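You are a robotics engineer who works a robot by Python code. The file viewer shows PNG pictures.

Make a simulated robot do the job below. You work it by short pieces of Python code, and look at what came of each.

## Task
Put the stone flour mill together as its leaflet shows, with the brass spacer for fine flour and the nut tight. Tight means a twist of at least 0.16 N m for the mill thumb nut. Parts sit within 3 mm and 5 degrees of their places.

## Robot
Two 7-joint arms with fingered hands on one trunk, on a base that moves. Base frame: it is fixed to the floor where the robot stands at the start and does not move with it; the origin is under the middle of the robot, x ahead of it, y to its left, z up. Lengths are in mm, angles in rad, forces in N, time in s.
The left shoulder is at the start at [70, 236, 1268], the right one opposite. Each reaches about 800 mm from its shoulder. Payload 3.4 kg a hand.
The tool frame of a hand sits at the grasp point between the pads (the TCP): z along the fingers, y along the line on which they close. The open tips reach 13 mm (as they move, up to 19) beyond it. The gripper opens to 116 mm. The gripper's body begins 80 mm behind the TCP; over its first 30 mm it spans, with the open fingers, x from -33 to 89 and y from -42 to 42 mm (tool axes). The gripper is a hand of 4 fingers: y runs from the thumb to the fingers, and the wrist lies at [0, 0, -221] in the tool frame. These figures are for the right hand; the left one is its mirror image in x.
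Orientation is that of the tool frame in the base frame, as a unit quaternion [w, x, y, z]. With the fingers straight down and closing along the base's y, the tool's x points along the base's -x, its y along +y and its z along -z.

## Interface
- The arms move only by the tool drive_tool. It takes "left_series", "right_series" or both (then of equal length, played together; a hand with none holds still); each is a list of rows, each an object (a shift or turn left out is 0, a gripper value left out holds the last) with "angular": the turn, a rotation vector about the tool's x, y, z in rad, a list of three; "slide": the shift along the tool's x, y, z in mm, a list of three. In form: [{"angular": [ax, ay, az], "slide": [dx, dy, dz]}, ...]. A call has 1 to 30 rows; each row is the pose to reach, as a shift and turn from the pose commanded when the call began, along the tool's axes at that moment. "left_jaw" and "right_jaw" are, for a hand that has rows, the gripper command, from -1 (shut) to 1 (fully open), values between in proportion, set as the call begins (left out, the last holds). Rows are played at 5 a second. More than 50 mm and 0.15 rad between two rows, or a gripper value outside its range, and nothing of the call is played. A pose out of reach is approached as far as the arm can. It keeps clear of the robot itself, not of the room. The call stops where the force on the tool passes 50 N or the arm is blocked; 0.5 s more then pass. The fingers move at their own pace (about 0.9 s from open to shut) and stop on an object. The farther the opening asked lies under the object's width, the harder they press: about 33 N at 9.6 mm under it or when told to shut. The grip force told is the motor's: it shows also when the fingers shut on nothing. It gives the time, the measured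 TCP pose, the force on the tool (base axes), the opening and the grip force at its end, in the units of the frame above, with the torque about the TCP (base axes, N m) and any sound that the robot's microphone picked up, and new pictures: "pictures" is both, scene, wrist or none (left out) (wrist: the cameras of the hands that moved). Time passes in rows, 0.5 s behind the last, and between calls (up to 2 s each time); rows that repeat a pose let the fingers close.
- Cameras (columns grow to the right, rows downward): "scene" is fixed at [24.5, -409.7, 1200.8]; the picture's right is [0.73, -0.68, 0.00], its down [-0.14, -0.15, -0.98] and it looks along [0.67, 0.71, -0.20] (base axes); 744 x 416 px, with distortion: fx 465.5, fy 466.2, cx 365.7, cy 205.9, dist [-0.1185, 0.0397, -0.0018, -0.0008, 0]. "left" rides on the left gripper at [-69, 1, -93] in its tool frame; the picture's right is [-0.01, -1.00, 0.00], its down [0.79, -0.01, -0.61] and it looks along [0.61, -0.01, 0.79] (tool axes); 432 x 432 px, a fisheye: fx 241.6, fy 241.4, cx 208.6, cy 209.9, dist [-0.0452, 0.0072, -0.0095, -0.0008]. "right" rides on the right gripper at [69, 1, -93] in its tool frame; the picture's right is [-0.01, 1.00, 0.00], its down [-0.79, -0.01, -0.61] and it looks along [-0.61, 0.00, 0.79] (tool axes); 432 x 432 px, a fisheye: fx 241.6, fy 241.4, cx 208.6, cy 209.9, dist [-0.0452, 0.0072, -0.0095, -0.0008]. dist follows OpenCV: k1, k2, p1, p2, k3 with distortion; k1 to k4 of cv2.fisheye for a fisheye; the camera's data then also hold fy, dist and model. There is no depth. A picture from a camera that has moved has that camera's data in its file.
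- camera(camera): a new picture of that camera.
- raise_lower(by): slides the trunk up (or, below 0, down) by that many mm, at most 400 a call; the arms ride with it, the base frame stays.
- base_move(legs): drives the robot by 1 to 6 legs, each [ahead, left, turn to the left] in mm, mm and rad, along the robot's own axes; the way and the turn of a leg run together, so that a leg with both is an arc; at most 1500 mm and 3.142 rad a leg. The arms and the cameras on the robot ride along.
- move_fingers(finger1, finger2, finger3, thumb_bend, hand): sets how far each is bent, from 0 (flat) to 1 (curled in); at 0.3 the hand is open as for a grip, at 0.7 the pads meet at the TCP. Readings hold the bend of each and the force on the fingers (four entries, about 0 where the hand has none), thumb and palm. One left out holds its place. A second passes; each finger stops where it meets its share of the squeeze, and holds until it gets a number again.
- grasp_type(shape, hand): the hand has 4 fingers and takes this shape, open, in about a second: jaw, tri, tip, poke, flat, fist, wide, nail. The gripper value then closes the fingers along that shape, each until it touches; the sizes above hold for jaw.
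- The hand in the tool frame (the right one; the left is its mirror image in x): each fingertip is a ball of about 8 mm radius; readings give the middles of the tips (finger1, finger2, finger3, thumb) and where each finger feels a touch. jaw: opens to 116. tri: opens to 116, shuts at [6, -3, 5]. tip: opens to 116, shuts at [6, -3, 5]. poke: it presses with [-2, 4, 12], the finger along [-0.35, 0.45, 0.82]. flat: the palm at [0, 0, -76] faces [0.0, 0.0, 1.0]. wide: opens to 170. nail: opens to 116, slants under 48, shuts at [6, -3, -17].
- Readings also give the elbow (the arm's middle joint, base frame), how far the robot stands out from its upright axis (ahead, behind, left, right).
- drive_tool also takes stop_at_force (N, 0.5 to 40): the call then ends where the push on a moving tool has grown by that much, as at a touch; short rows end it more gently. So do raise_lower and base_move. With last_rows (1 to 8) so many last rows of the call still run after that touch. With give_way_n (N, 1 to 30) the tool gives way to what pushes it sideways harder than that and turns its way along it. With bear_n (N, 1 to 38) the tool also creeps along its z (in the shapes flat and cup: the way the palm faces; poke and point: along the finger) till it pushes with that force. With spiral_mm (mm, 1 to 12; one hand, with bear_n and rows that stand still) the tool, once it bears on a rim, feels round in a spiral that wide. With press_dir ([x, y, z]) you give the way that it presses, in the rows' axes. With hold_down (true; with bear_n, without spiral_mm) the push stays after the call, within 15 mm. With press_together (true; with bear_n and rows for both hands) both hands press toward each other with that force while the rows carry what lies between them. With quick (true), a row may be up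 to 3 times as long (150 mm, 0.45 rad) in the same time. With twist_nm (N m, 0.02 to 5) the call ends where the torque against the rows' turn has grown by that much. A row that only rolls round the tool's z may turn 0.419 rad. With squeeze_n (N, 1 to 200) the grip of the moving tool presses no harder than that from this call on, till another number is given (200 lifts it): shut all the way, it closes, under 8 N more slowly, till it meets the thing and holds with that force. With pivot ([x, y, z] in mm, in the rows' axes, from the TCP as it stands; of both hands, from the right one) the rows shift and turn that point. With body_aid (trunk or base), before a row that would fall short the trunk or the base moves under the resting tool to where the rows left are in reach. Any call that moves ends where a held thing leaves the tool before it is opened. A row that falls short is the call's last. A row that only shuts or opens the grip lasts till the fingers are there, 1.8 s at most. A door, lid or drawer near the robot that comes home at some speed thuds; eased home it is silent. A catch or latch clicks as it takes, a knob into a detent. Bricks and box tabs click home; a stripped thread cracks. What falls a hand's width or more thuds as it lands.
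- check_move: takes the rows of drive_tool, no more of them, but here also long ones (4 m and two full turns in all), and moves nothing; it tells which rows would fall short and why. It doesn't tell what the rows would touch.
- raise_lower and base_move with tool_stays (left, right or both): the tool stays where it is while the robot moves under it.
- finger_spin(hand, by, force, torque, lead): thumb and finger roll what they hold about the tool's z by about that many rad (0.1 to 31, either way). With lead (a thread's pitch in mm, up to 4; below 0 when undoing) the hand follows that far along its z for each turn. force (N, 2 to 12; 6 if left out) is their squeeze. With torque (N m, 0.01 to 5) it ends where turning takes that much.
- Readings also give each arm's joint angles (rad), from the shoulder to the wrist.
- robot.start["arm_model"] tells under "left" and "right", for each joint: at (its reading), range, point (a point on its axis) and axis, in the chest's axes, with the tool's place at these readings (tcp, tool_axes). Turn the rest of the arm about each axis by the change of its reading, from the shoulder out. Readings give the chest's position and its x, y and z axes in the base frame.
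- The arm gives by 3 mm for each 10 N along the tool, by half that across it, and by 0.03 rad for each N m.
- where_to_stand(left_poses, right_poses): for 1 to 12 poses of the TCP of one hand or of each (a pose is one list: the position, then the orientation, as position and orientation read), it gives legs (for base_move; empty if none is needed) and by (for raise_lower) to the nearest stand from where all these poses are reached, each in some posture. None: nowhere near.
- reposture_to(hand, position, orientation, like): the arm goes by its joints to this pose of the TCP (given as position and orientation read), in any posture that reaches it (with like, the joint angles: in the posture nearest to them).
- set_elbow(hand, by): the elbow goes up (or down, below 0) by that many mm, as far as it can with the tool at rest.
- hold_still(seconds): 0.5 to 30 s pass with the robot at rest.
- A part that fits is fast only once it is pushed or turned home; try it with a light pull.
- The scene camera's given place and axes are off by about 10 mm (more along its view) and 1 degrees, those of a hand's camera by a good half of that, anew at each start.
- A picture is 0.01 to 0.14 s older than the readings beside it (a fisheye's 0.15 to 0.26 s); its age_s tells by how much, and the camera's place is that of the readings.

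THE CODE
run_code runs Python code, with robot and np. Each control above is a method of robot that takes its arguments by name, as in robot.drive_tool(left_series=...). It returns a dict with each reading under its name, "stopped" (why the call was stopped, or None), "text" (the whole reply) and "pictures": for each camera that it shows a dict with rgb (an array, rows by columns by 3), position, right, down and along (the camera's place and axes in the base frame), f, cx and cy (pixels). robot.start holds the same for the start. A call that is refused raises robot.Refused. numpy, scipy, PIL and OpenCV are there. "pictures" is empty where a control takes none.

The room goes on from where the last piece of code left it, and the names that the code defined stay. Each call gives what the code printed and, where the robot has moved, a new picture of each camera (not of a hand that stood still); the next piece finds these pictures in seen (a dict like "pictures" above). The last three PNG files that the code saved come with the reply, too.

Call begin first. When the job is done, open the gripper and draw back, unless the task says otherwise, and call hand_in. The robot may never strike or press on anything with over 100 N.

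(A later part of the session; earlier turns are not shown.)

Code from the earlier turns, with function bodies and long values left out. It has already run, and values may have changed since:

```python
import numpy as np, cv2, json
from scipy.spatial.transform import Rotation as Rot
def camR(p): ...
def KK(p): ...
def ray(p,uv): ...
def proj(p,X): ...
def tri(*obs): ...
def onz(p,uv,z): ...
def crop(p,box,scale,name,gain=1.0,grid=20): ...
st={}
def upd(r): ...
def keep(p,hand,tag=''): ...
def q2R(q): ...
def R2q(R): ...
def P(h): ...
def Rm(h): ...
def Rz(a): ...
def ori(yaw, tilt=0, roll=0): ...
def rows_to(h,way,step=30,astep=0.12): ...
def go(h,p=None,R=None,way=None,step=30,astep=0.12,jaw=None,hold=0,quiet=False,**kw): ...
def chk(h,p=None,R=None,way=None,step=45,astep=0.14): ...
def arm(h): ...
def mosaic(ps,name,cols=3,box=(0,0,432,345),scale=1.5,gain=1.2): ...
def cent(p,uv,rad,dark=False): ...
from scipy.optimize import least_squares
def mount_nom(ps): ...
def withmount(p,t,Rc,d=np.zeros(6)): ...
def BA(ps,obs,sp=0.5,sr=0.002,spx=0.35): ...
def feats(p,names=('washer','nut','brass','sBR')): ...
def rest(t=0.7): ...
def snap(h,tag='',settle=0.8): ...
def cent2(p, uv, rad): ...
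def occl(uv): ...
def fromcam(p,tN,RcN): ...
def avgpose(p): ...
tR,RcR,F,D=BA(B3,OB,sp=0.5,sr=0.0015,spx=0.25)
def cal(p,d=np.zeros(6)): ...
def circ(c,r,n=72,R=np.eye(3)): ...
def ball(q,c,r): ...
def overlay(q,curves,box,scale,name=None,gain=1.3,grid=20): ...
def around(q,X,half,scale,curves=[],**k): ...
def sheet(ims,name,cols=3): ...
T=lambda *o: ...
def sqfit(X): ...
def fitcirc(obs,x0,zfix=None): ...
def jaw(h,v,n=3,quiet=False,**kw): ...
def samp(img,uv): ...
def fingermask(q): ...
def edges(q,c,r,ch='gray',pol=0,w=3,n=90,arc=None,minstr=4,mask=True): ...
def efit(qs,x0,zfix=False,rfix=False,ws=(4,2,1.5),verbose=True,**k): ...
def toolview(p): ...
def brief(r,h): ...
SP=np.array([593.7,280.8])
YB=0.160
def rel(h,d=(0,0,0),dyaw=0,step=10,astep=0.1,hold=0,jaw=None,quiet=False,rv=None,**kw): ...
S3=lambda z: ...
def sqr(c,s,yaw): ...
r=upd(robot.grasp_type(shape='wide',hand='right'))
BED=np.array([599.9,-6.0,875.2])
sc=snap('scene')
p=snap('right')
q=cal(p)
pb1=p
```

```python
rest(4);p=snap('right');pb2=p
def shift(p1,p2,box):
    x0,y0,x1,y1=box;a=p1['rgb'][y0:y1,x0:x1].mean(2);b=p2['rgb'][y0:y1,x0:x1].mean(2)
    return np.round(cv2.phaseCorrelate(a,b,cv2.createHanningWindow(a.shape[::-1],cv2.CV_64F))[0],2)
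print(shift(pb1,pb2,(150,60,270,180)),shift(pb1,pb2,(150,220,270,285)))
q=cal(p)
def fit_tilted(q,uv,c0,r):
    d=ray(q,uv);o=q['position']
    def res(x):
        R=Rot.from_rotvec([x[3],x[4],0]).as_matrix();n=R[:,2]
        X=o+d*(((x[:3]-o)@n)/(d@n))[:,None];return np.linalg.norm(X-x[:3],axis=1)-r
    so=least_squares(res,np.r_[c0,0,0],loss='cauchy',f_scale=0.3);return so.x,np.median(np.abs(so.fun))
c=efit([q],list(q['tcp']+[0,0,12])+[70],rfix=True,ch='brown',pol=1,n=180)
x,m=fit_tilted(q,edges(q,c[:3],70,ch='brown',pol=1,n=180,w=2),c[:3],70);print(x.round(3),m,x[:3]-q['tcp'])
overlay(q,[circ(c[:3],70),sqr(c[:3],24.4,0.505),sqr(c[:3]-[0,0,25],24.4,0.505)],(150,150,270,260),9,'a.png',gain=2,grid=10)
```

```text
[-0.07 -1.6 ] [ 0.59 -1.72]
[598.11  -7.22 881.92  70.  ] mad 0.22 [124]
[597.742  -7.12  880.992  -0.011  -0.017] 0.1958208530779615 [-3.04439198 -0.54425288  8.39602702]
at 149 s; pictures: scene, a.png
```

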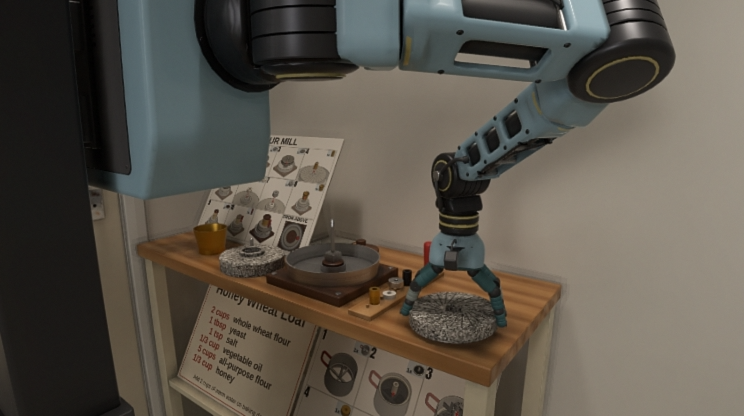

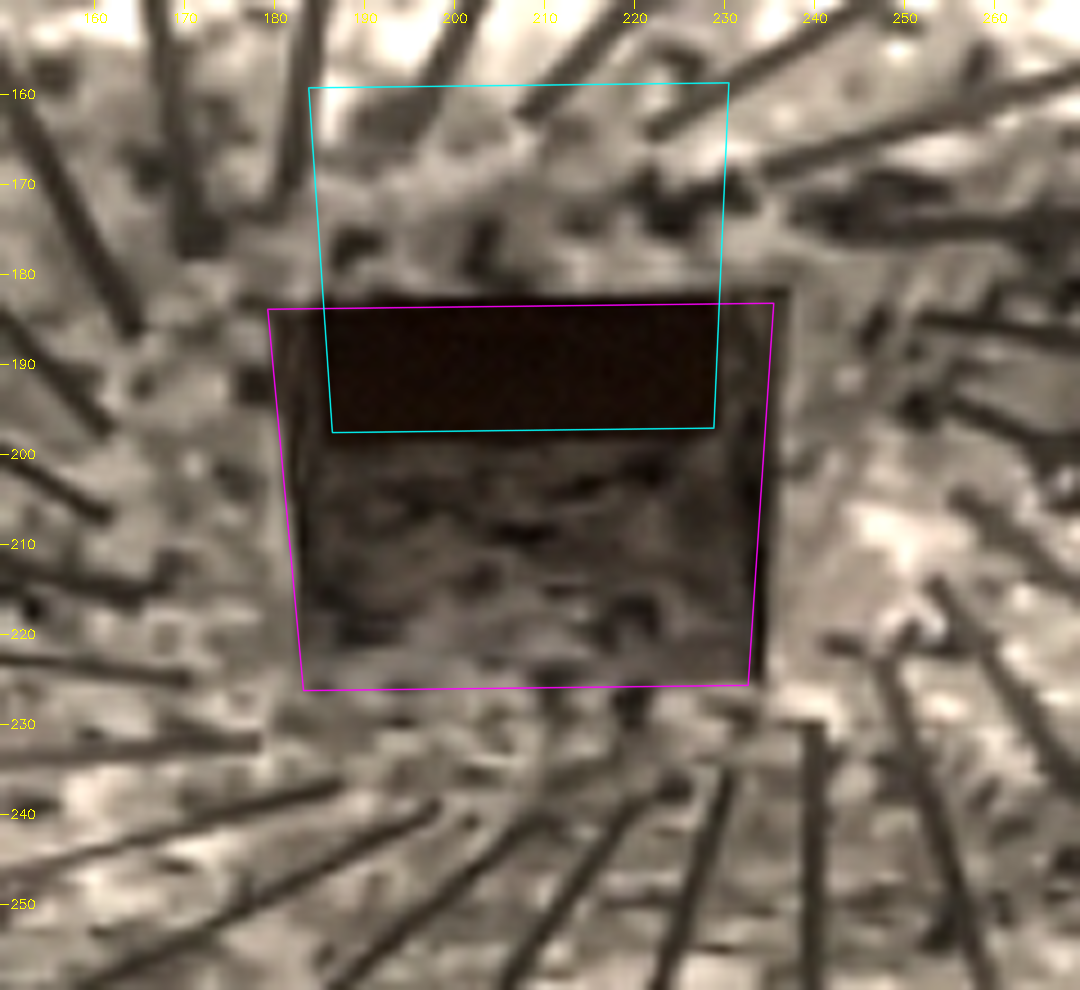

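```python
def creep(h,n=3,dt=2,box=(150,60,270,180)):
    p0=snap(h,settle=0.5)
    for i in range(n):
        p1=snap(h,settle=dt);print(st['t'],shift(p0,p1,box),st[h+'_mean force'],st[h+'_grip_width'],st[h+'_finger_force'],st[h+'_finger forces']);p0=p1
    return p1
p=snap('right',settle=0.5);print(st['t'],shift(pb2,p,(150,60,270,180)))
creep('right',2)
jaw('right',-1,3,squeeze_n=18)
p=creep('right',2)
print([k for k in st if 'touch' in k],[st[k] for k in st if 'touch' in k])
q=cal(p);c=efit([q],list(q['tcp']+[-2,0,8])+[70],rfix=True,ch='brown',pol=1,n=180);print(c[:3]-q['tcp'])
```

```text
149.4 [-0.08 -0.26]
151.9 [ 0.01 -0.77] [-0.05, 0.03, -9.07] 140.8 32.9 [30.9, 29.2, 25.4, 0.0, 36.4, 0.0]
153.9 [ 0.89 -0.73] [0.02, -0.12, -9.2] 140.9 33.1 [30.1, 29.3, 24.7, 0.0, 37.1, 0.0]
right t 155.2 p [601.8, -6.3, 875.4] yaw 0.503 z [-0.002  0.01  -1.   ] F [0.43, -0.62, -7.24] T [0.65, 0.4, 0.01] w 139.4 g 18.6
   tips [[18.8, 73.7, -1.4], [-19.5, 73.5, 0.7], [-19.0, -72.1, 0.5], [18.7, -73.3, -0.3]] ff [12.9, 11.6, 9.5, 0.1, 20.3, 0.0] bend [0.21, 0.22, 0.24, 0.33]
157.7 [ -2.2  -35.01] [5.83, -9.0, 23.47] 40.9 18.2 [0.9, 7.1, 13.2, 0.0, 10.0, 0.0]
159.7 [1.6 0.3] [6.13, -7.56, 18.55] 40.9 17.8 [2.3, 6.2, 13.5, 0.1, 9.5, 0.0]
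['right_touch'] [[[20.8, 15.1, 11.0], [-14.2, 15.8, 10.6], [-16.4, -29.2, 11.4], [16.0, -32.6, 10.8]]]
[600.4   -5.64 890.39  70.  ] mad 0.17 [8]
[-3.74909156  2.31943553  6.99531792]
at 160 s; pictures: scene, right
```

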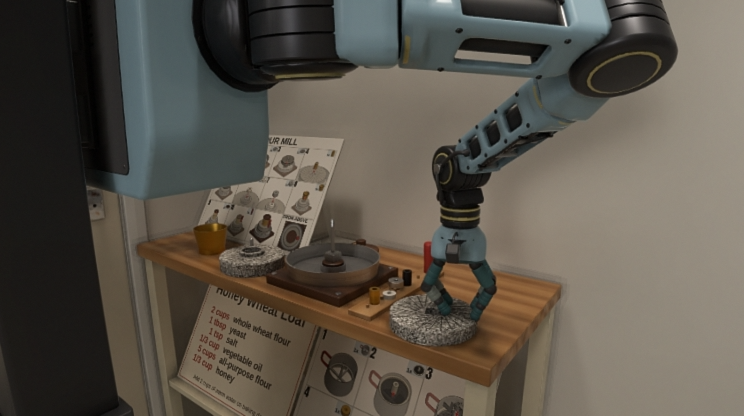

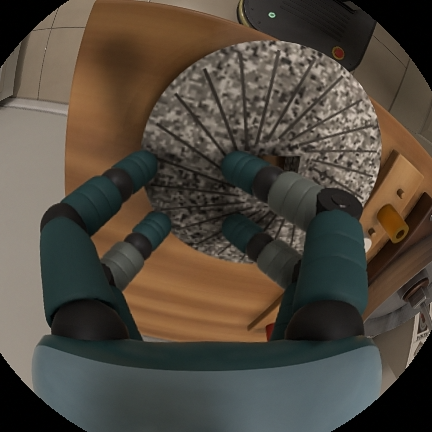

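```python
rel('right',(0,0,60),step=8,jaw=-0.5,squeeze_n=200)
jaw('right',1,3)
p=snap('right');q=cal(p);print(q['tcp'])
overlay(q,[circ(BED,70),circ(F['brass'],8),circ(F['washer'],12),circ(F['nut'],13)],(30,0,432,320),3,'a.png',gain=1.3)
```

```text
right t 161.8 p [601.9, -6.3, 934.6] yaw 0.501 z [-0.     0.002 -1.   ] F [0.8, 0.3, 0.3] T [0.01, 0.03, -0.02] w 43.1 g 0.0
right t 163.4 p [601.9, -6.3, 934.4] yaw 0.501 z [-0.     0.002 -1.   ] F [-0.05, -0.11, -0.07] T [0.03, 0.01, -0.01] w 167.6 g 0.1
   tips [[19.1, 95.2, -13.7], [-19.1, 90.4, -10.3], [-19.2, -91.0, -11.2], [18.6, -95.1, -13.5]] ff [0.0, 0.0, 0.0, 0.1, 0.0, 0.1] bend [0.0, 0.03, 0.01, 0.0]
[601.49899562  -6.2492611  934.71315708]
at 164 s; pictures: scene, right, a.png
```

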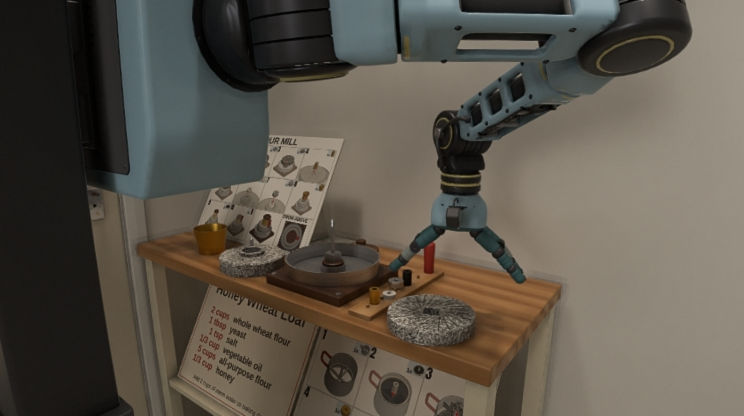

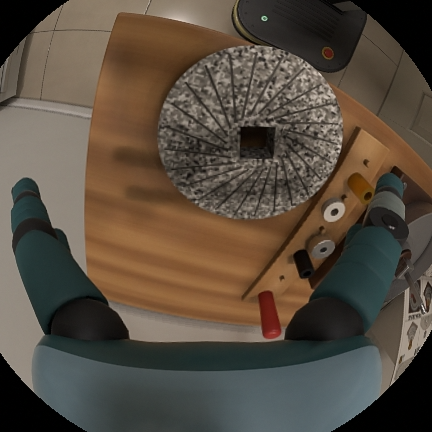

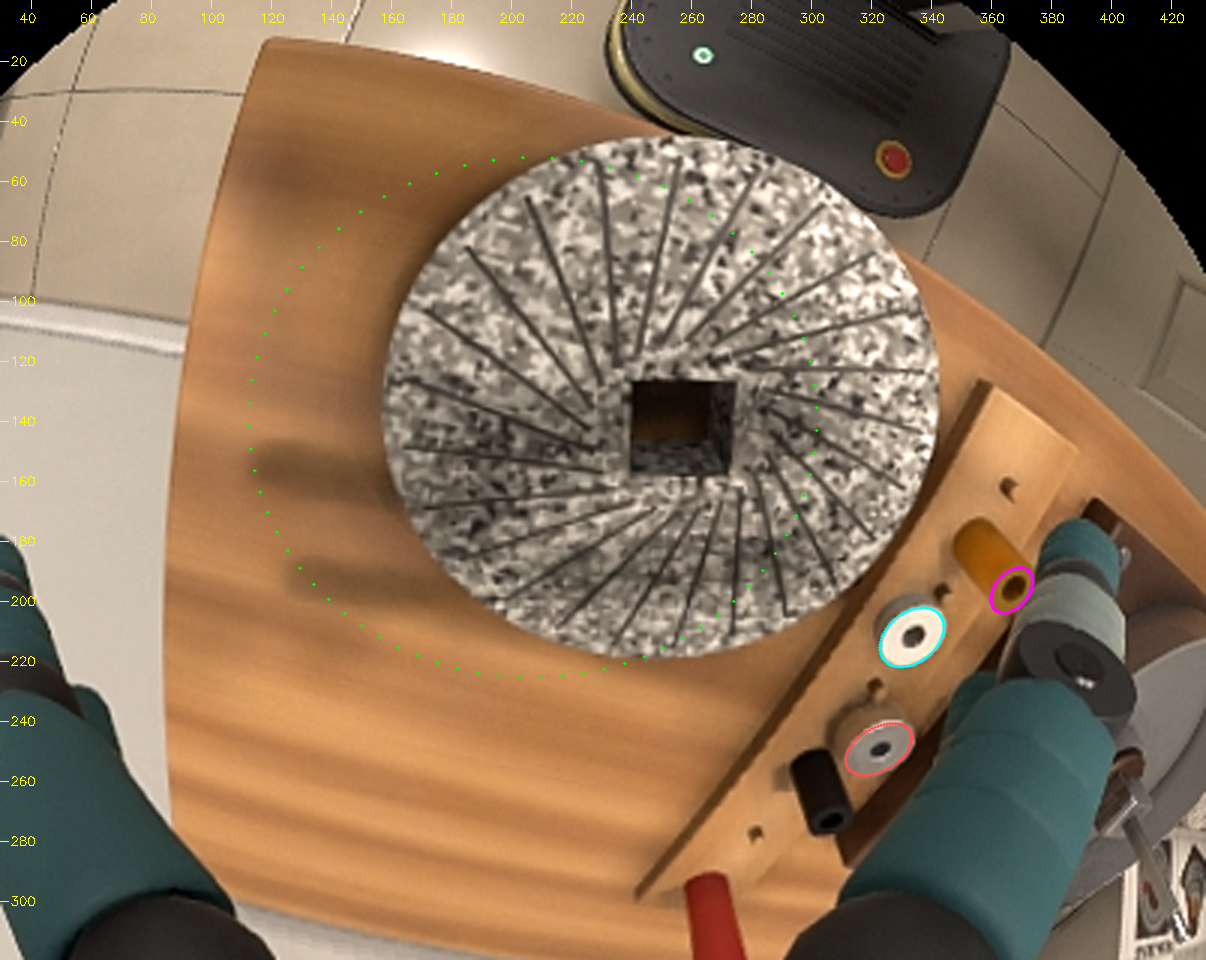

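```python
q1=q
c=efit([q1],[574,21,875.2,70],zfix=True,ch='brown',pol=1,n=180,ws=(8,4,2))
print(sqfit(onz(q1,[(240,126.3),(274.7,126.3),(273,157.7),(239.3,158.3)],875.2)))
jaw('right',0.2,2,quiet=True)
go('right',way=[((590,10,990),ori(0.8)),((c[0],c[1],990),ori(2.076)),((c[0],c[1],925),ori(2.076))]);arm('right')
jaw('right',1,3,quiet=True)
p=snap('right');q=cal(p);print(q['tcp'])
c2=efit([q],[574,21,875.2,70],zfix=True,ch='brown',pol=1,n=180,ws=(8,4,2))
around(q,c2[:3],40,12,[sqr(c2[:3],24.4,0.505)],name='a.png',gain=1.5,grid=10)
```

```text
[577.54  21.69 875.2   70.38] mad 0.18 [175]
(array([577.5,  21.9, 875.2]), 'side 24.8', 'yaw 0.544')
right t 170.2 p [576.9, 21.6, 922.8] yaw 2.078 z [-0.004 -0.002 -1.   ] F [0.8, 0.6, 0.1] T [-0.03, 0.0, 0.0] w 102.8 g 0.1
right [1.663, 0.888, -2.108, 2.084, -1.756, 1.14, 0.85] elbow [489.9, -237.9, 1276.7] chest [174.5, 152.7, 1274.2] out [459.0, 263.0, 528.0, 504.0]
[576.72937276  20.55934004 923.33375401]
[576.81  21.27 875.2   70.01] mad 0.22 [167]
at 172 s; pictures: scene, right, a.png
```

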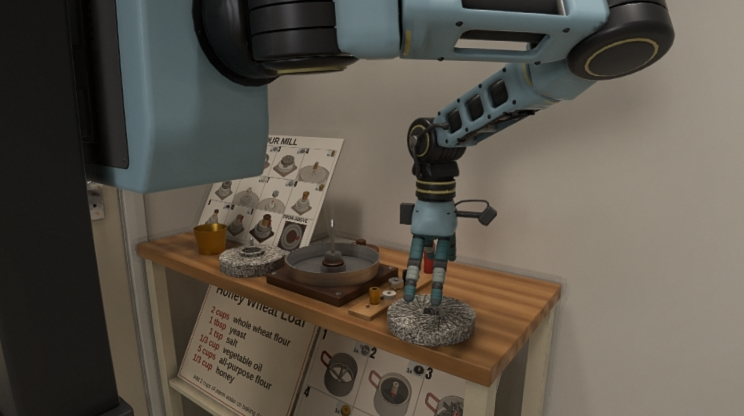

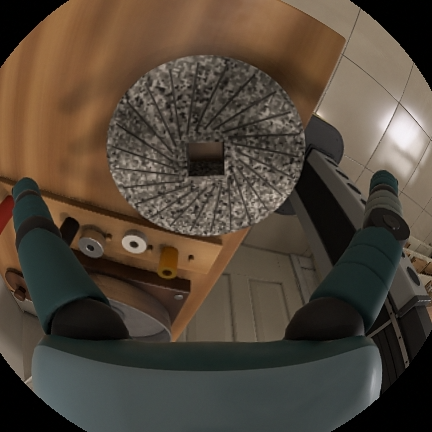

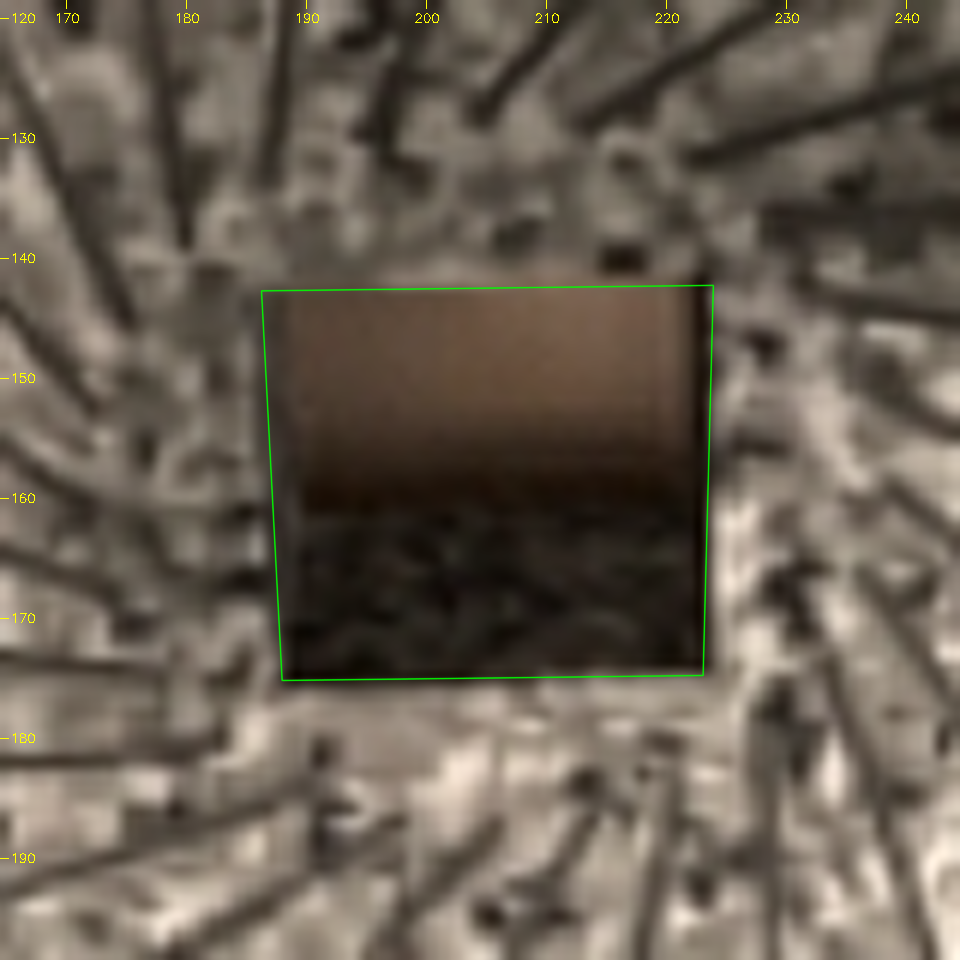

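```python
def inhand(p,r=70,h0=14,**k):
    q=cal(p);c=efit([q],list(q['tcp']+[0,0,h0])+[r],rfix=True,ch='brown',pol=1,n=180,ws=(8,4,2),verbose=False)
    x,m=fit_tilted(q,edges(q,c[:3],r,ch='brown',pol=1,n=180,w=2),c[:3],r)
    print('in tool',(q['R'].T@(c[:3]-q['tcp'])).round(1),'tilted fit',(q['R'].T@(x[:3]-q['tcp'])).round(1),x[3:].round(3),'mad %.2f'%m);return c
jaw('right',0.92,2,quiet=True)
go('right',(577,21.4,856),ori(2.09),step=6,stop_at_force=6)
p0=snap('right');inhand(p0,h0=19)
jaw('right',-1,6,squeeze_n=200)
rel('right',(0,0,14),step=5)
p1=snap('right',settle=0.5);print(st['t'],st['right_touch']);inhand(p1)
p2=snap('right',settle=3);print(st['t'],shift(p1,p2,(150,60,270,180)),st['right_finger forces']);inhand(p2)
rel('right',(18,-8,0),step=7)
p3=snap('right',settle=1.5);print(st['t'],shift(p2,p3,(150,60,270,180)),st['right_finger forces']);inhand(p3)
rel('right',(0,0,-14),step=2,stop_at_force=8)
jaw('right',0.92,3)
```

```text
right t 176.1 p [578.8, 22.1, 856.6] yaw 2.087 z [-0.001  0.003 -1.   ] F [0.2, 0.5, 0.7] T [0.02, 0.01, 0.01] w 164.7 g 0.1
in tool [ -0.8   0.8 -18. ] tilted fit [ -0.7   0.9 -17.8] [0.006 0.   ] mad 0.16
right t 178.8 p [577.6, 21.3, 857.9] yaw 2.087 z [-0.001  0.003 -1.   ] F [-0.45, -0.41, 2.2] T [0.01, -0.02, -0.02] w 144.4 g 5.3
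   tips [[18.4, 78.6, -4.1], [-19.0, 79.4, -3.4], [-19.7, -78.9, -3.4], [19.0, -78.7, -3.9]] ff [3.9, 4.4, 3.5, 0.1, 3.5, 0.0] bend [0.16, 0.16, 0.16, 0.32]
right t 180.0 p [577.5, 21.7, 869.8] yaw 2.085 z [-0.001  0.003 -1.   ] F [-1.7, -0.3, -2.3] T [0.05, -0.05, -0.08] w 140.4 g 11.4
180.5 [[17.5, 68.2, -3.4], [-16.7, 68.6, -2.6], [-18.0, -67.2, -3.3], [16.7, -67.8, -3.6]]
in tool [ -0.4  -1.  -11.8] tilted fit [ 0.2  0.3 -8.4] [0.067 0.026] mad 0.11
183.5 [ 0.46 -0.6 ] [27.5, 27.3, 26.7, 0.0, 28.0, 0.1]
in tool [ -0.5  -0.1 -11.3] tilted fit [ 0.3  0.9 -7.2] [0.08  0.014] mad 0.13
right t 184.6 p [593.5, 14.9, 872.8] yaw 2.087 z [-0.001  0.005 -1.   ] F [-4.7, 2.6, 1.4] T [0.02, -0.01, 0.0] w 140.7 g 33.0
186.1 [ 0.64 -0.43] [28.1, 28.0, 25.8, 0.0, 27.2, 0.0]
in tool [-0.5  0.7 -6.6] tilted fit [ 0.1  1.  -4.4] [0.046 0.025] mad 0.16
right t 187.3 p [593.5, 14.9, 872.8] yaw 2.087 z [-0.001  0.005 -1.   ] F [-1.7, 1.4, 0.4] T [0.04, 0.03, 0.03] w 140.7 g 32.9
   >> stopped in row 3 (right hand): the force on the tool changed by as much as was asked; the commanded pose now lies on the row's line, as far along as the tool got
right t 188.7 p [595.9, 14.0, 872.6] yaw 2.087 z [-0.001  0.005 -1.   ] F [-1.54, 0.25, 0.81] T [-0.03, 0.03, 0.0] w 163.3 g 0.0
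   tips [[18.9, 90.4, -9.3], [-19.2, 91.6, -10.4], [-18.6, -89.6, -9.7], [18.9, -90.0, -9.5]] ff [0.1, 0.0, 0.1, 0.0, 0.0, 0.1] bend [0.03, 0.02, 0.02, 0.15]
at 189 s; pictures: scene, right
```

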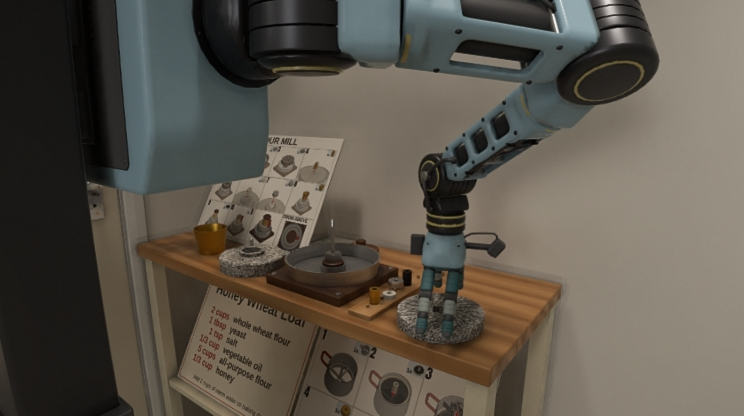

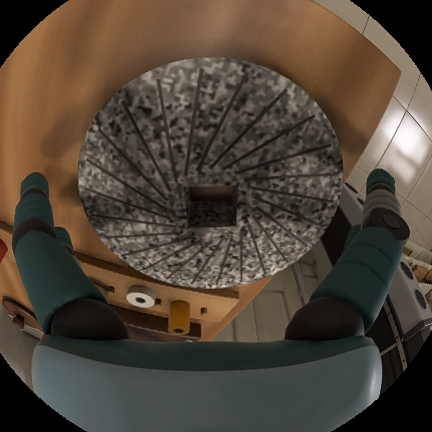

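```python
p=snap('right');q=cal(p)
c=efit([q],[593,15,875.2,70],zfix=True,ch='brown',pol=1,n=180,ws=(8,4,2));print(q['tcp'])
go('right',(c[0],c[1],857),ori(2.09),step=6,stop_at_force=6)
p0=snap('right');inhand(p0,h0=18)
for i in range(6):
    jaw('right',-1,3);print('   touch',st.get('right_touch'))
    if st['right_finger_force']>31:break
p1=snap('right',settle=0.5);inhand(p1,h0=16)
```

```text
[592.6   15.47 875.2   70.61] mad 0.28 [172]
[596.21506135  14.17797661 872.43759182]
right t 190.5 p [592.2, 14.4, 854.9] yaw 2.087 z [ 0.003 -0.002 -1.   ] F [0.5, -0.5, 0.6] T [0.02, -0.01, 0.02] w 163.3 g 0.1
in tool [  0.7  -0.4 -19.4] tilted fit [  0.9  -0.2 -19.2] [0.009 0.001] mad 0.17
right t 192.8 p [592.4, 15.0, 856.9] yaw 2.087 z [ 0.006 -0.001 -1.   ] F [0.02, 0.11, 1.65] T [0.0, -0.05, -0.02] w 146.8 g 4.5
   tips [[18.9, 79.2, -3.4], [-18.9, 79.0, -4.1], [-18.6, -80.4, -4.6], [19.3, -81.6, -5.2]] ff [3.2, 3.6, 4.1, 0.1, 2.5, 0.0] bend [0.16, 0.16, 0.15, 0.31]
   touch [[17.8, 66.6, -15.9], [-17.7, 67.4, -17.9], [-17.6, -68.5, -16.2], [16.2, -69.5, -16.4]]
right t 193.5 p [592.5, 15.0, 856.9] yaw 2.085 z [ 0.006 -0.001 -1.   ] F [0.01, -0.09, 4.12] T [0.01, -0.05, -0.03] w 146.8 g 5.1
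   tips [[18.9, 79.2, -3.4], [-18.9, 79.0, -4.1], [-18.6, -80.4, -4.6], [19.3, -81.6, -5.2]] ff [3.3, 3.7, 4.2, 0.0, 2.4, 0.0] bend [0.16, 0.16, 0.15, 0.31]
   touch [[18.3, 66.9, -16.6], [-17.4, 67.4, -17.0], [-17.9, -67.4, -16.2], [16.7, -69.7, -15.4]]
right t 194.2 p [592.5, 15.1, 856.9] yaw 2.085 z [ 0.006 -0.001 -1.   ] F [-0.15, -0.46, 4.18] T [0.03, -0.01, -0.05] w 146.8 g 4.8
   tips [[18.9, 79.2, -3.4], [-18.9, 79.0, -4.1], [-18.6, -80.4, -4.6], [19.3, -81.6, -5.2]] ff [3.2, 3.7, 4.2, 0.0, 2.5, 0.0] bend [0.16, 0.16, 0.15, 0.31]
   touch [[17.8, 66.9, -17.5], [-17.3, 67.5, -17.0], [-18.1, -68.9, -15.1], [17.2, -68.4, -15.5]]
right t 194.9 p [592.5, 15.1, 856.9] yaw 2.085 z [ 0.006 -0.001 -1.   ] F [-0.31, -0.1, 5.01] T [0.05, -0.04, -0.01] w 146.8 g 5.4
   tips [[18.9, 79.2, -3.4], [-18.9, 79.0, -4.1], [-18.6, -80.4, -4.6], [19.3, -81.6, -5.2]] ff [3.1, 3.6, 4.2, 0.0, 2.4, 0.1] bend [0.16, 0.16, 0.15, 0.31]
   touch [[18.7, 67.3, -16.4], [-17.0, 66.3, -17.1], [-18.2, -68.5, -15.8], [16.8, -69.8, -15.8]]
right t 195.7 p [592.4, 15.0, 857.0] yaw 2.085 z [ 0.004 -0.    -1.   ] F [-0.42, -0.27, 4.75] T [0.04, -0.01, -0.06] w 145.9 g 5.3
   tips [[18.9, 79.2, -3.4], [-18.9, 79.0, -4.1], [-18.6, -80.4, -4.6], [19.3, -81.6, -5.2]] ff [2.8, 4.2, 4.4, 0.0, 2.1, 0.0] bend [0.16, 0.16, 0.15, 0.31]
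   touch [[17.8, 67.5, -16.8], [-17.8, 67.0, -17.1], [-18.0, -67.5, -15.7], [17.4, -69.0, -16.1]]
right t 196.4 p [592.5, 15.1, 857.0] yaw 2.085 z [ 0.003 -0.002 -1.   ] F [-0.14, -0.03, 4.75] T [0.0, -0.01, -0.04] w 144.7 g 5.0
   tips [[18.9, 79.2, -3.4], [-18.9, 79.0, -4.1], [-19.4, -79.2, -4.3], [19.3, -81.6, -5.2]] ff [2.8, 4.2, 4.9, 0.0, 2.1, 0.0] bend [0.16, 0.16, 0.16, 0.31]
   touch [[17.6, 66.7, -17.6], [-16.4, 67.6, -16.6], [-18.4, -67.3, -16.3], [17.5, -68.7, -16.7]]
in tool [  0.9  -0.4 -17.8] tilted fit [  1.1  -0.2 -17.4] [0.01 0.  ] mad 0.16
at 197 s; pictures: scene, right
```

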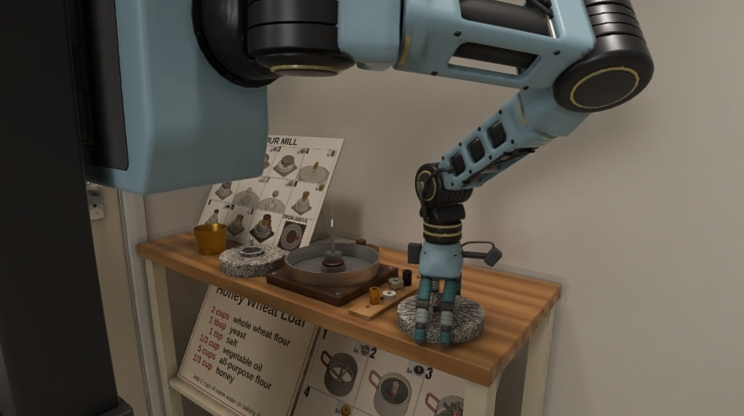

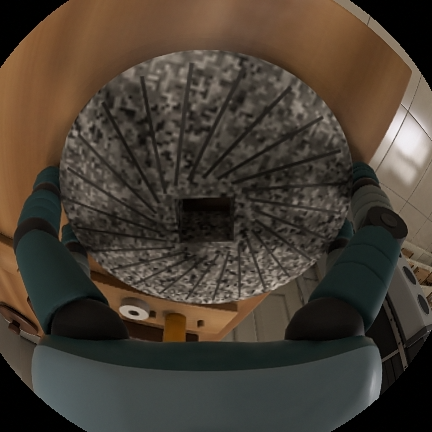

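```python
jaw('right',0.92,3,quiet=True)
p=snap('right');q=cal(p)
c=efit([q],[592.5,15,875.2,70],zfix=True,ch='brown',pol=1,n=180,ws=(8,4,2));print(q['tcp'])
rel('right',(c[0]-q['tcp'][0],c[1]-q['tcp'][1],862.5-q['tcp'][2]))
p0=snap('right');inhand(p0,h0=13)
JW=lambda w:2*w/170-1
for i in range(3):
    jaw('right',JW(122),4);print('   touch',st.get('right_touch'))
    if st['right_finger_force']>31:break
if st['right_finger_force']>31:
    ps=[snap('right',settle=0.5)];ts=[st['t']]
    rel('right',(0,0,18),step=6)
    for i in range(5):
        ps.append(snap('right',settle=0.5 if i==0 else 2.5));ts.append(st['t'])
        print(st['t'],st['right_mean force'],st['right_torque'],st['right_grip_width'],st['right_finger_force'],st['right_finger forces'],np.array(st['right_touch'])[:,2] if st.get('right_touch') else None)
        if st['right_mean force'][2]>-8:break
    rel('right',(0,0,-18),step=3,stop_at_force=7)
    jaw('right',0.92,3)
    for p,t in zip(ps,ts): print(t,shift(ps[0],p,(150,60,270,180)),end=' ');inhand(p,h0=9)
```

```text
[593.02  14.66 875.2   69.84] mad 0.20 [166]
[592.40546691  15.11101585 857.44814207]
right t 200.6 p [592.3, 15.3, 861.2] yaw 2.087 z [ 0.003 -0.002 -1.   ] F [0.5, 0.5, -0.1] T [0.01, 0.0, 0.03] w 165.6 g 0.2
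in tool [ -0.8  -0.1 -14.6] tilted fit [ -0.6   0.3 -14.1] [0.014 0.001] mad 0.21
right t 203.0 p [593.4, 14.9, 863.0] yaw 2.084 z [ 0.003 -0.002 -1.   ] F [0.55, 0.34, 3.28] T [0.08, 0.07, -0.12] w 140.1 g 32.7
   tips [[18.3, 75.3, -1.7], [-19.0, 76.8, -2.2], [-18.9, -74.1, -0.8], [20.5, -73.0, -0.7]] ff [35.0, 35.7, 35.4, 0.1, 37.0, 0.0] bend [0.19, 0.19, 0.21, 0.33]
   touch [[18.6, 68.3, -11.6], [-17.1, 68.5, -11.0], [-18.4, -66.7, -11.0], [18.3, -65.6, -10.9]]
right t 204.7 p [593.6, 13.6, 878.6] yaw 2.085 z [ 0.002 -0.004 -1.   ] F [-0.3, 1.0, -9.0] T [0.03, -0.01, 0.02] w 139.6 g 32.8
205.2 [0.15, -0.53, -8.97] [0.03, -0.02, 0.02] 139.7 33.0 [31.0, 33.1, 31.2, 0.0, 33.5, 0.1] [ -8.5  -8.2  -9.8 -10.3]
207.7 [0.21, 0.06, -9.15] [0.01, 0.0, -0.04] 139.3 33.3 [29.1, 32.6, 30.6, 0.0, 33.5, 0.0] [-4.  -4.4 -9.5 -9.3]
Traceback (most recent call last):
  File "code34", line 16, in <module>
    print(st['t'],st['right_mean force'],st['right_torque'],st['right_grip_width'],st['right_finger_force'],st['right_finger forces'],np.array(st['right_touch'])[:,2] if st.get('right_touch') else None)
                                                                                                                                      ~~~~~~~~^^^^^^^^^^^^^^^^^^^
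ValueError: setting an array element with a sequence. The requested array has an inhomogeneous shape after 1 dimensions. The detected shape was (4,) + inhomogeneous part.
at 210 s; pictures: scene, right
```

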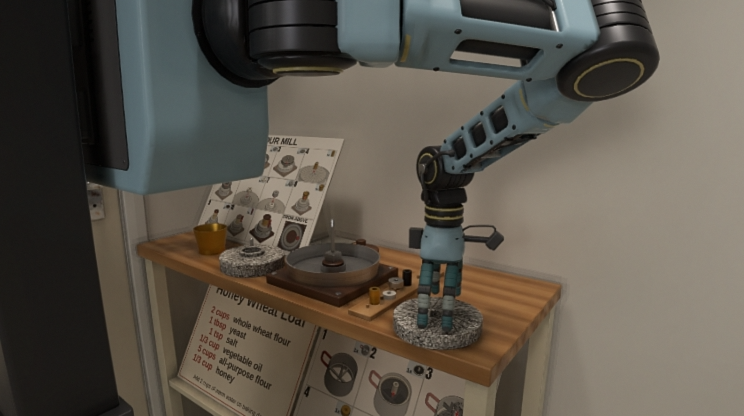

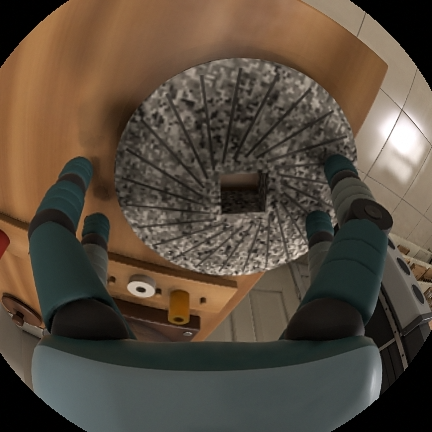

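```python
print(st['right_mean force'],st['right_touch'],st['right_finger forces'])
rel('right',(0,0,70),step=10)
for p,t in zip(ps[:3],ts): print(t,shift(ps[0],p,(150,60,270,180)),end=' ');inhand(p,h0=11)
upd(robot.grasp_type(shape='jaw',hand='right'))
p=snap('right');q=cal(p);print(q['tcp'])
c=efit([q],[577,6,875.2,70],zfix=True,ch='brown',pol=1,n=180,ws=(10,6,4,2))
overlay(q,[circ(c[:3],70),sqr(c[:3],24.4,0.52),circ(F['brass'],8),circ(F['washer'],12),circ(F['nut'],13)],(60,0,380,280),4,'a.png',gain=1.3)
```

```text
[2.6, 1.98, 6.52] [None, [-18.9, 69.2, 8.0], None, None] [0.0, 6.7, 0.0, 0.0, 0.1, 0.0]
right t 210.9 p [593.4, 15.7, 882.1] yaw 2.085 z [-0.011 -0.007 -1.   ] F [-1.6, -1.0, 2.8] T [-0.09, 0.19, -0.06] w 122.2 g 0.0
   >> stopped in row 1 (right hand): the held thing left the tool; the commanded pose is now the measured one
203.5 [0. 0.] in tool [ -0.5   1.1 -12.3] tilted fit [ -0.4   1.4 -11.8] [ 0.012 -0.   ] mad 0.15
205.2 [-0.16 -1.55] in tool [ -0.3   0.8 -10.2] tilted fit [ -0.2   1.5 -10. ] [ 0.013 -0.011] mad 0.18
207.7 [-0.14 -3.46] in tool [ 0.   0.5 -8.4] tilted fit [ 0.1  1.7 -7.9] [ 0.022 -0.038] mad 0.17
[593.3675961   14.37220517 882.92696018]
[576.59   6.63 875.2   69.91] mad 0.18 [147]
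at 213 s; pictures: scene, right, a.png
```

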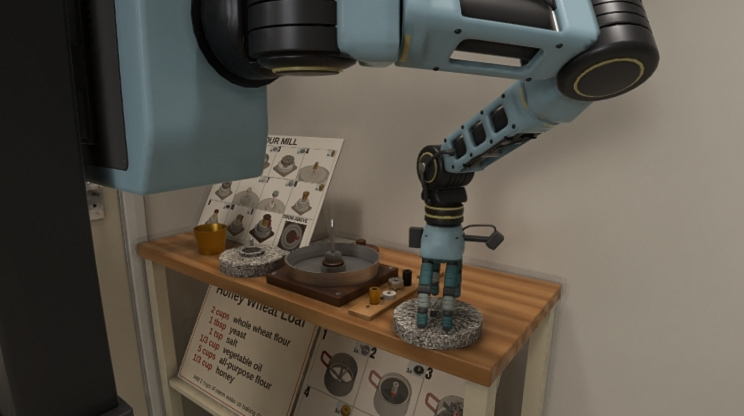

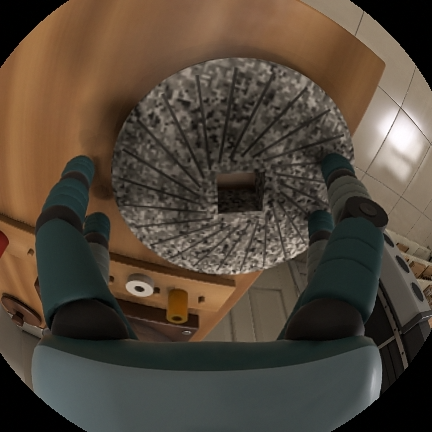

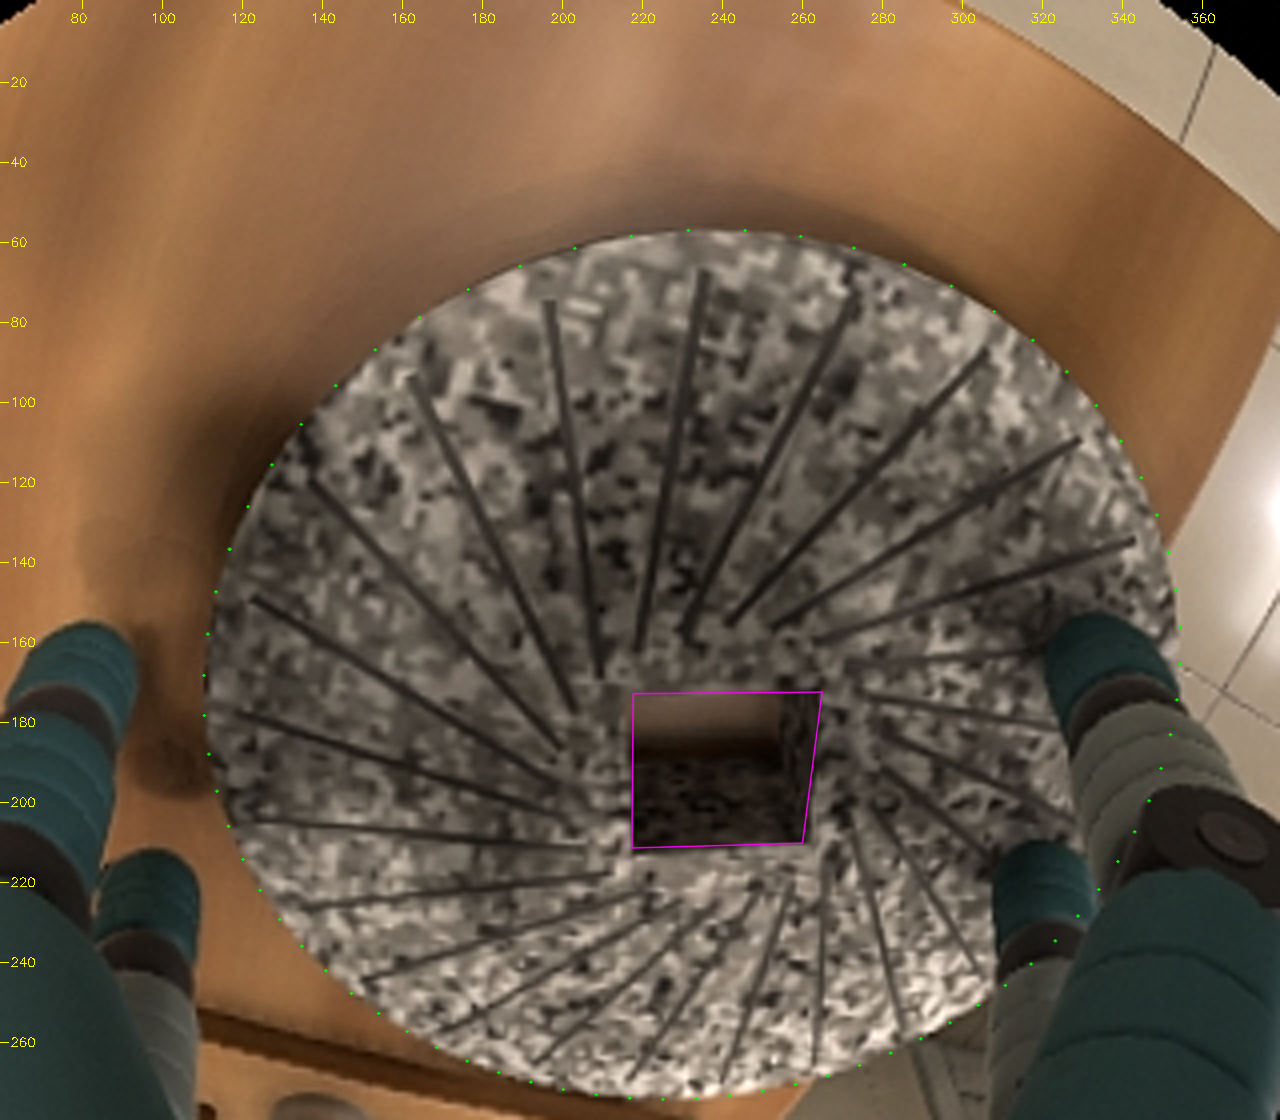

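```python
def ok(r):
    if r['stopped']: raise RuntimeError(r['stopped'])
    return r
def UV(u,v,z=0): return np.r_[SP+Rz(YB)[:2,:2]@[u,v],z]
def toUV(X): return np.r_[Rz(-YB)[:2,:2]@(np.array(X[:2])-SP),X[2:]].round(1)
ok(rel('right',(0,0,45),step=10))
upd(robot.grasp_type(shape='wide',hand='right'))
ok(go('right',(c[0],c[1],925),ori(2.09)))
p=snap('right');q=cal(p)
c=efit([q],[577,6.6,875.2,70],zfix=True,ch='brown',pol=1,n=180,ws=(6,4,2));print(q['tcp'])
ok(rel('right',(c[0]-q['tcp'][0],c[1]-q['tcp'][1],864.5-q['tcp'][2]),step=6,jaw=0.92,stop_at_force=6))
jaw('right',JW(124),5)
tg=UV(-25,-300,P('right')[2]+1);print(tg)
if st['right_finger_force']>25:
    r=rel('right',tg-P('right'),dyaw=-0.36,step=5,astep=0.04)
    jaw('right',0.92,3)
    rel('right',(0,0,60))
p=snap('right');q=cal(p)
c=efit([q],list(tg[:2])+[875.2,70],zfix=True,ch='brown',pol=1,n=180,ws=(10,6,4,2));print(q['tcp'],toUV(c[:3]))
around(q,c[:3],40,12,[sqr(c[:3],24.4,YB)],name='a.png',gain=1.5,grid=10)
```

```text
right t 214.4 p [594.0, 15.6, 925.0] yaw 2.087 z [-0.008 -0.007 -1.   ] F [0.5, 0.6, 0.0] T [-0.05, 0.0, 0.02] w 115.6 g 0.0
right t 216.1 p [576.4, 7.4, 927.1] yaw 2.087 z [ 0. -0. -1.] F [0.6, -0.6, -0.2] T [-0.01, -0.01, -0.02] w 169.6 g 0.1
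[576.17   8.04 875.2   69.92] mad 0.21 [161]
[576.30477678   6.90141863 926.69558077]
right t 220.2 p [576.4, 8.4, 864.1] yaw 2.087 z [-0.001 -0.002 -1.   ] F [0.6, 0.1, -0.5] T [0.02, -0.01, 0.02] w 165.7 g 0.0
right t 222.1 p [577.8, 7.8, 866.5] yaw 2.085 z [-0.003 -0.001 -1.   ] F [0.11, -0.42, 3.52] T [-0.03, 0.04, -0.03] w 138.9 g 32.8
   tips [[18.5, 74.7, -0.3], [-19.0, 75.4, -1.2], [-18.8, -74.4, 0.3], [19.1, -73.0, -0.7]] ff [35.0, 31.8, 32.1, 0.0, 34.1, 0.0] bend [0.2, 0.21, 0.22, 0.33]
[616.8147799  -19.35114018 867.5       ]
right t 224.7 p [613.7, -17.5, 866.8] yaw 1.732 z [-0.01  -0.005 -1.   ] F [-3.8, 3.2, 6.9] T [-0.06, 0.39, 0.07] w 139.0 g 33.3
right t 228.0 p [613.8, -17.8, 866.5] yaw 1.732 z [-0.01  -0.005 -1.   ] F [-0.33, 0.28, 0.02] T [0.01, 0.02, -0.03] w 163.7 g 0.0
   tips [[19.0, 90.4, -11.4], [-18.9, 90.6, -11.4], [-19.1, -90.7, -11.1], [18.5, -90.4, -10.0]] ff [0.0, 0.0, 0.1, 0.0, 0.1, 0.0] bend [0.02, 0.02, 0.02, 0.14]
right t 229.9 p [616.4, -18.9, 924.2] yaw 1.732 z [ 0.004 -0.001 -1.   ] F [0.1, 1.5, 0.4] T [-0.01, 0.01, 0.0] w 164.2 g 0.0
[612.36 -17.72 875.2   69.52] mad 0.21 [180]
[616.07807592 -19.51702227 924.51308313] [ -29.1 -297.7  875.2]
at 231 s; pictures: scene, right, a.png
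```

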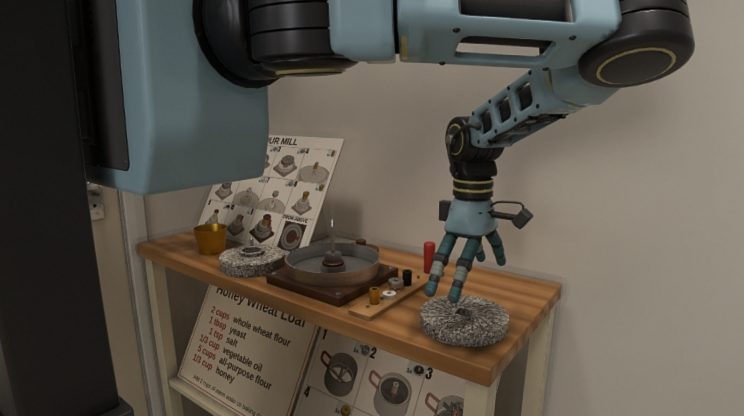

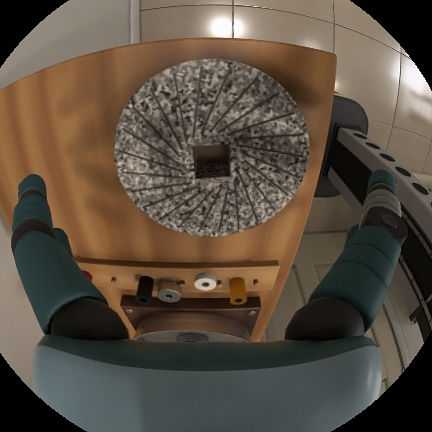

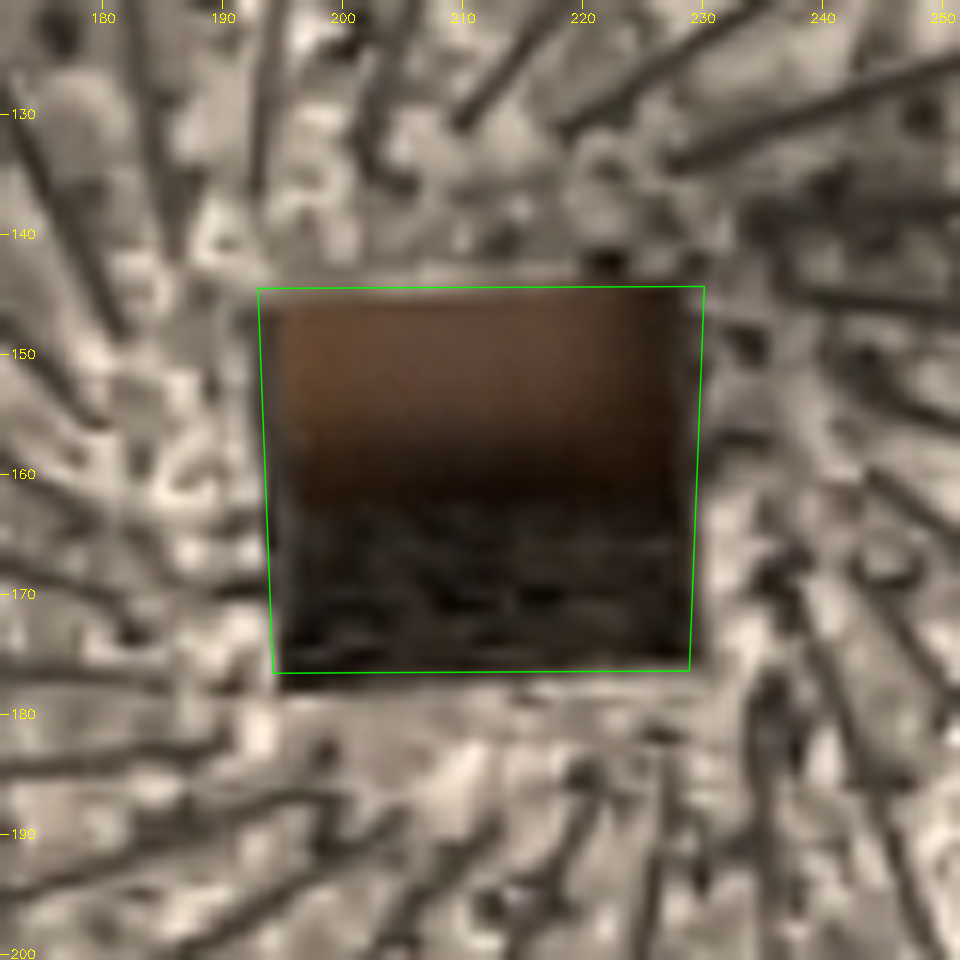

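```python
upd(robot.grasp_type(shape='jaw',hand='right'))
ok(go('right',UV(-29,-385,990),ori(YB+np.pi/2)))
def fing(h,**k):
    r=upd(robot.move_fingers(hand=h,**k));print(r['stopped'],'tips',st[h+'_fingertips'],'bend',st[h+'_bend'],'ff',st[h+'_finger forces']);return r
fing('right',finger1=0.0,thumb_bend=0.0,finger2=0.5,finger3=0.5)
fing('right',finger1=1.0)
rest(1);print(st['right_fingertips'])
s1=snap('scene',settle=0)
fing('right',thumb_bend=0.9)
rest(1);print(st['right_fingertips'],st['right_finger forces'])
s2=snap('scene',settle=0)
sheet([crop(s,(440,130,640,330),4,None,1.5) for s in (s1,s2)],'a.png',2)
```

```text
right t 233.2 p [624.9, -106.0, 990.0] yaw 1.732 z [-0.003  0.005 -1.   ] F [0.1, -0.2, 0.6] T [0.0, 0.0, -0.01] w 116.1 g 0.0
None tips [[18.9, 92.6, -10.4], [-20.1, 41.2, 5.8], [-19.0, -41.4, 6.2], [19.4, -90.6, -11.5]] bend [0.01, 0.47, 0.47, 0.01] ff [0.0, 0.0, 0.0, 0.0, 0.0, 0.0]
None tips [[19.1, 22.7, 10.0], [-19.3, 36.4, 4.8], [-19.1, -36.8, 5.0], [19.4, -90.6, -11.5]] bend [0.58, 0.5, 0.5, 0.01] ff [0.0, 0.0, 0.0, 0.1, 0.0, 0.0]
[[19.1, -13.5, -7.3], [-19.3, 36.4, 4.8], [-19.1, -36.8, 5.0], [19.4, -90.6, -11.5]]
None tips [[18.6, -14.3, -30.8], [-19.3, 36.4, 4.8], [-19.1, -36.8, 5.0], [19.1, -4.6, 1.0]] bend [0.91, 0.5, 0.5, 0.69] ff [0.0, 0.0, 0.0, 0.0, 0.0, 0.0]
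[[18.8, -10.7, -33.4], [-19.3, 36.4, 4.8], [-19.1, -36.8, 5.0], [19.0, 1.7, -2.9]] [0.1, 0.0, 0.1, 0.0, 0.1, 0.1]
at 239 s; pictures: scene, right, a.png
```

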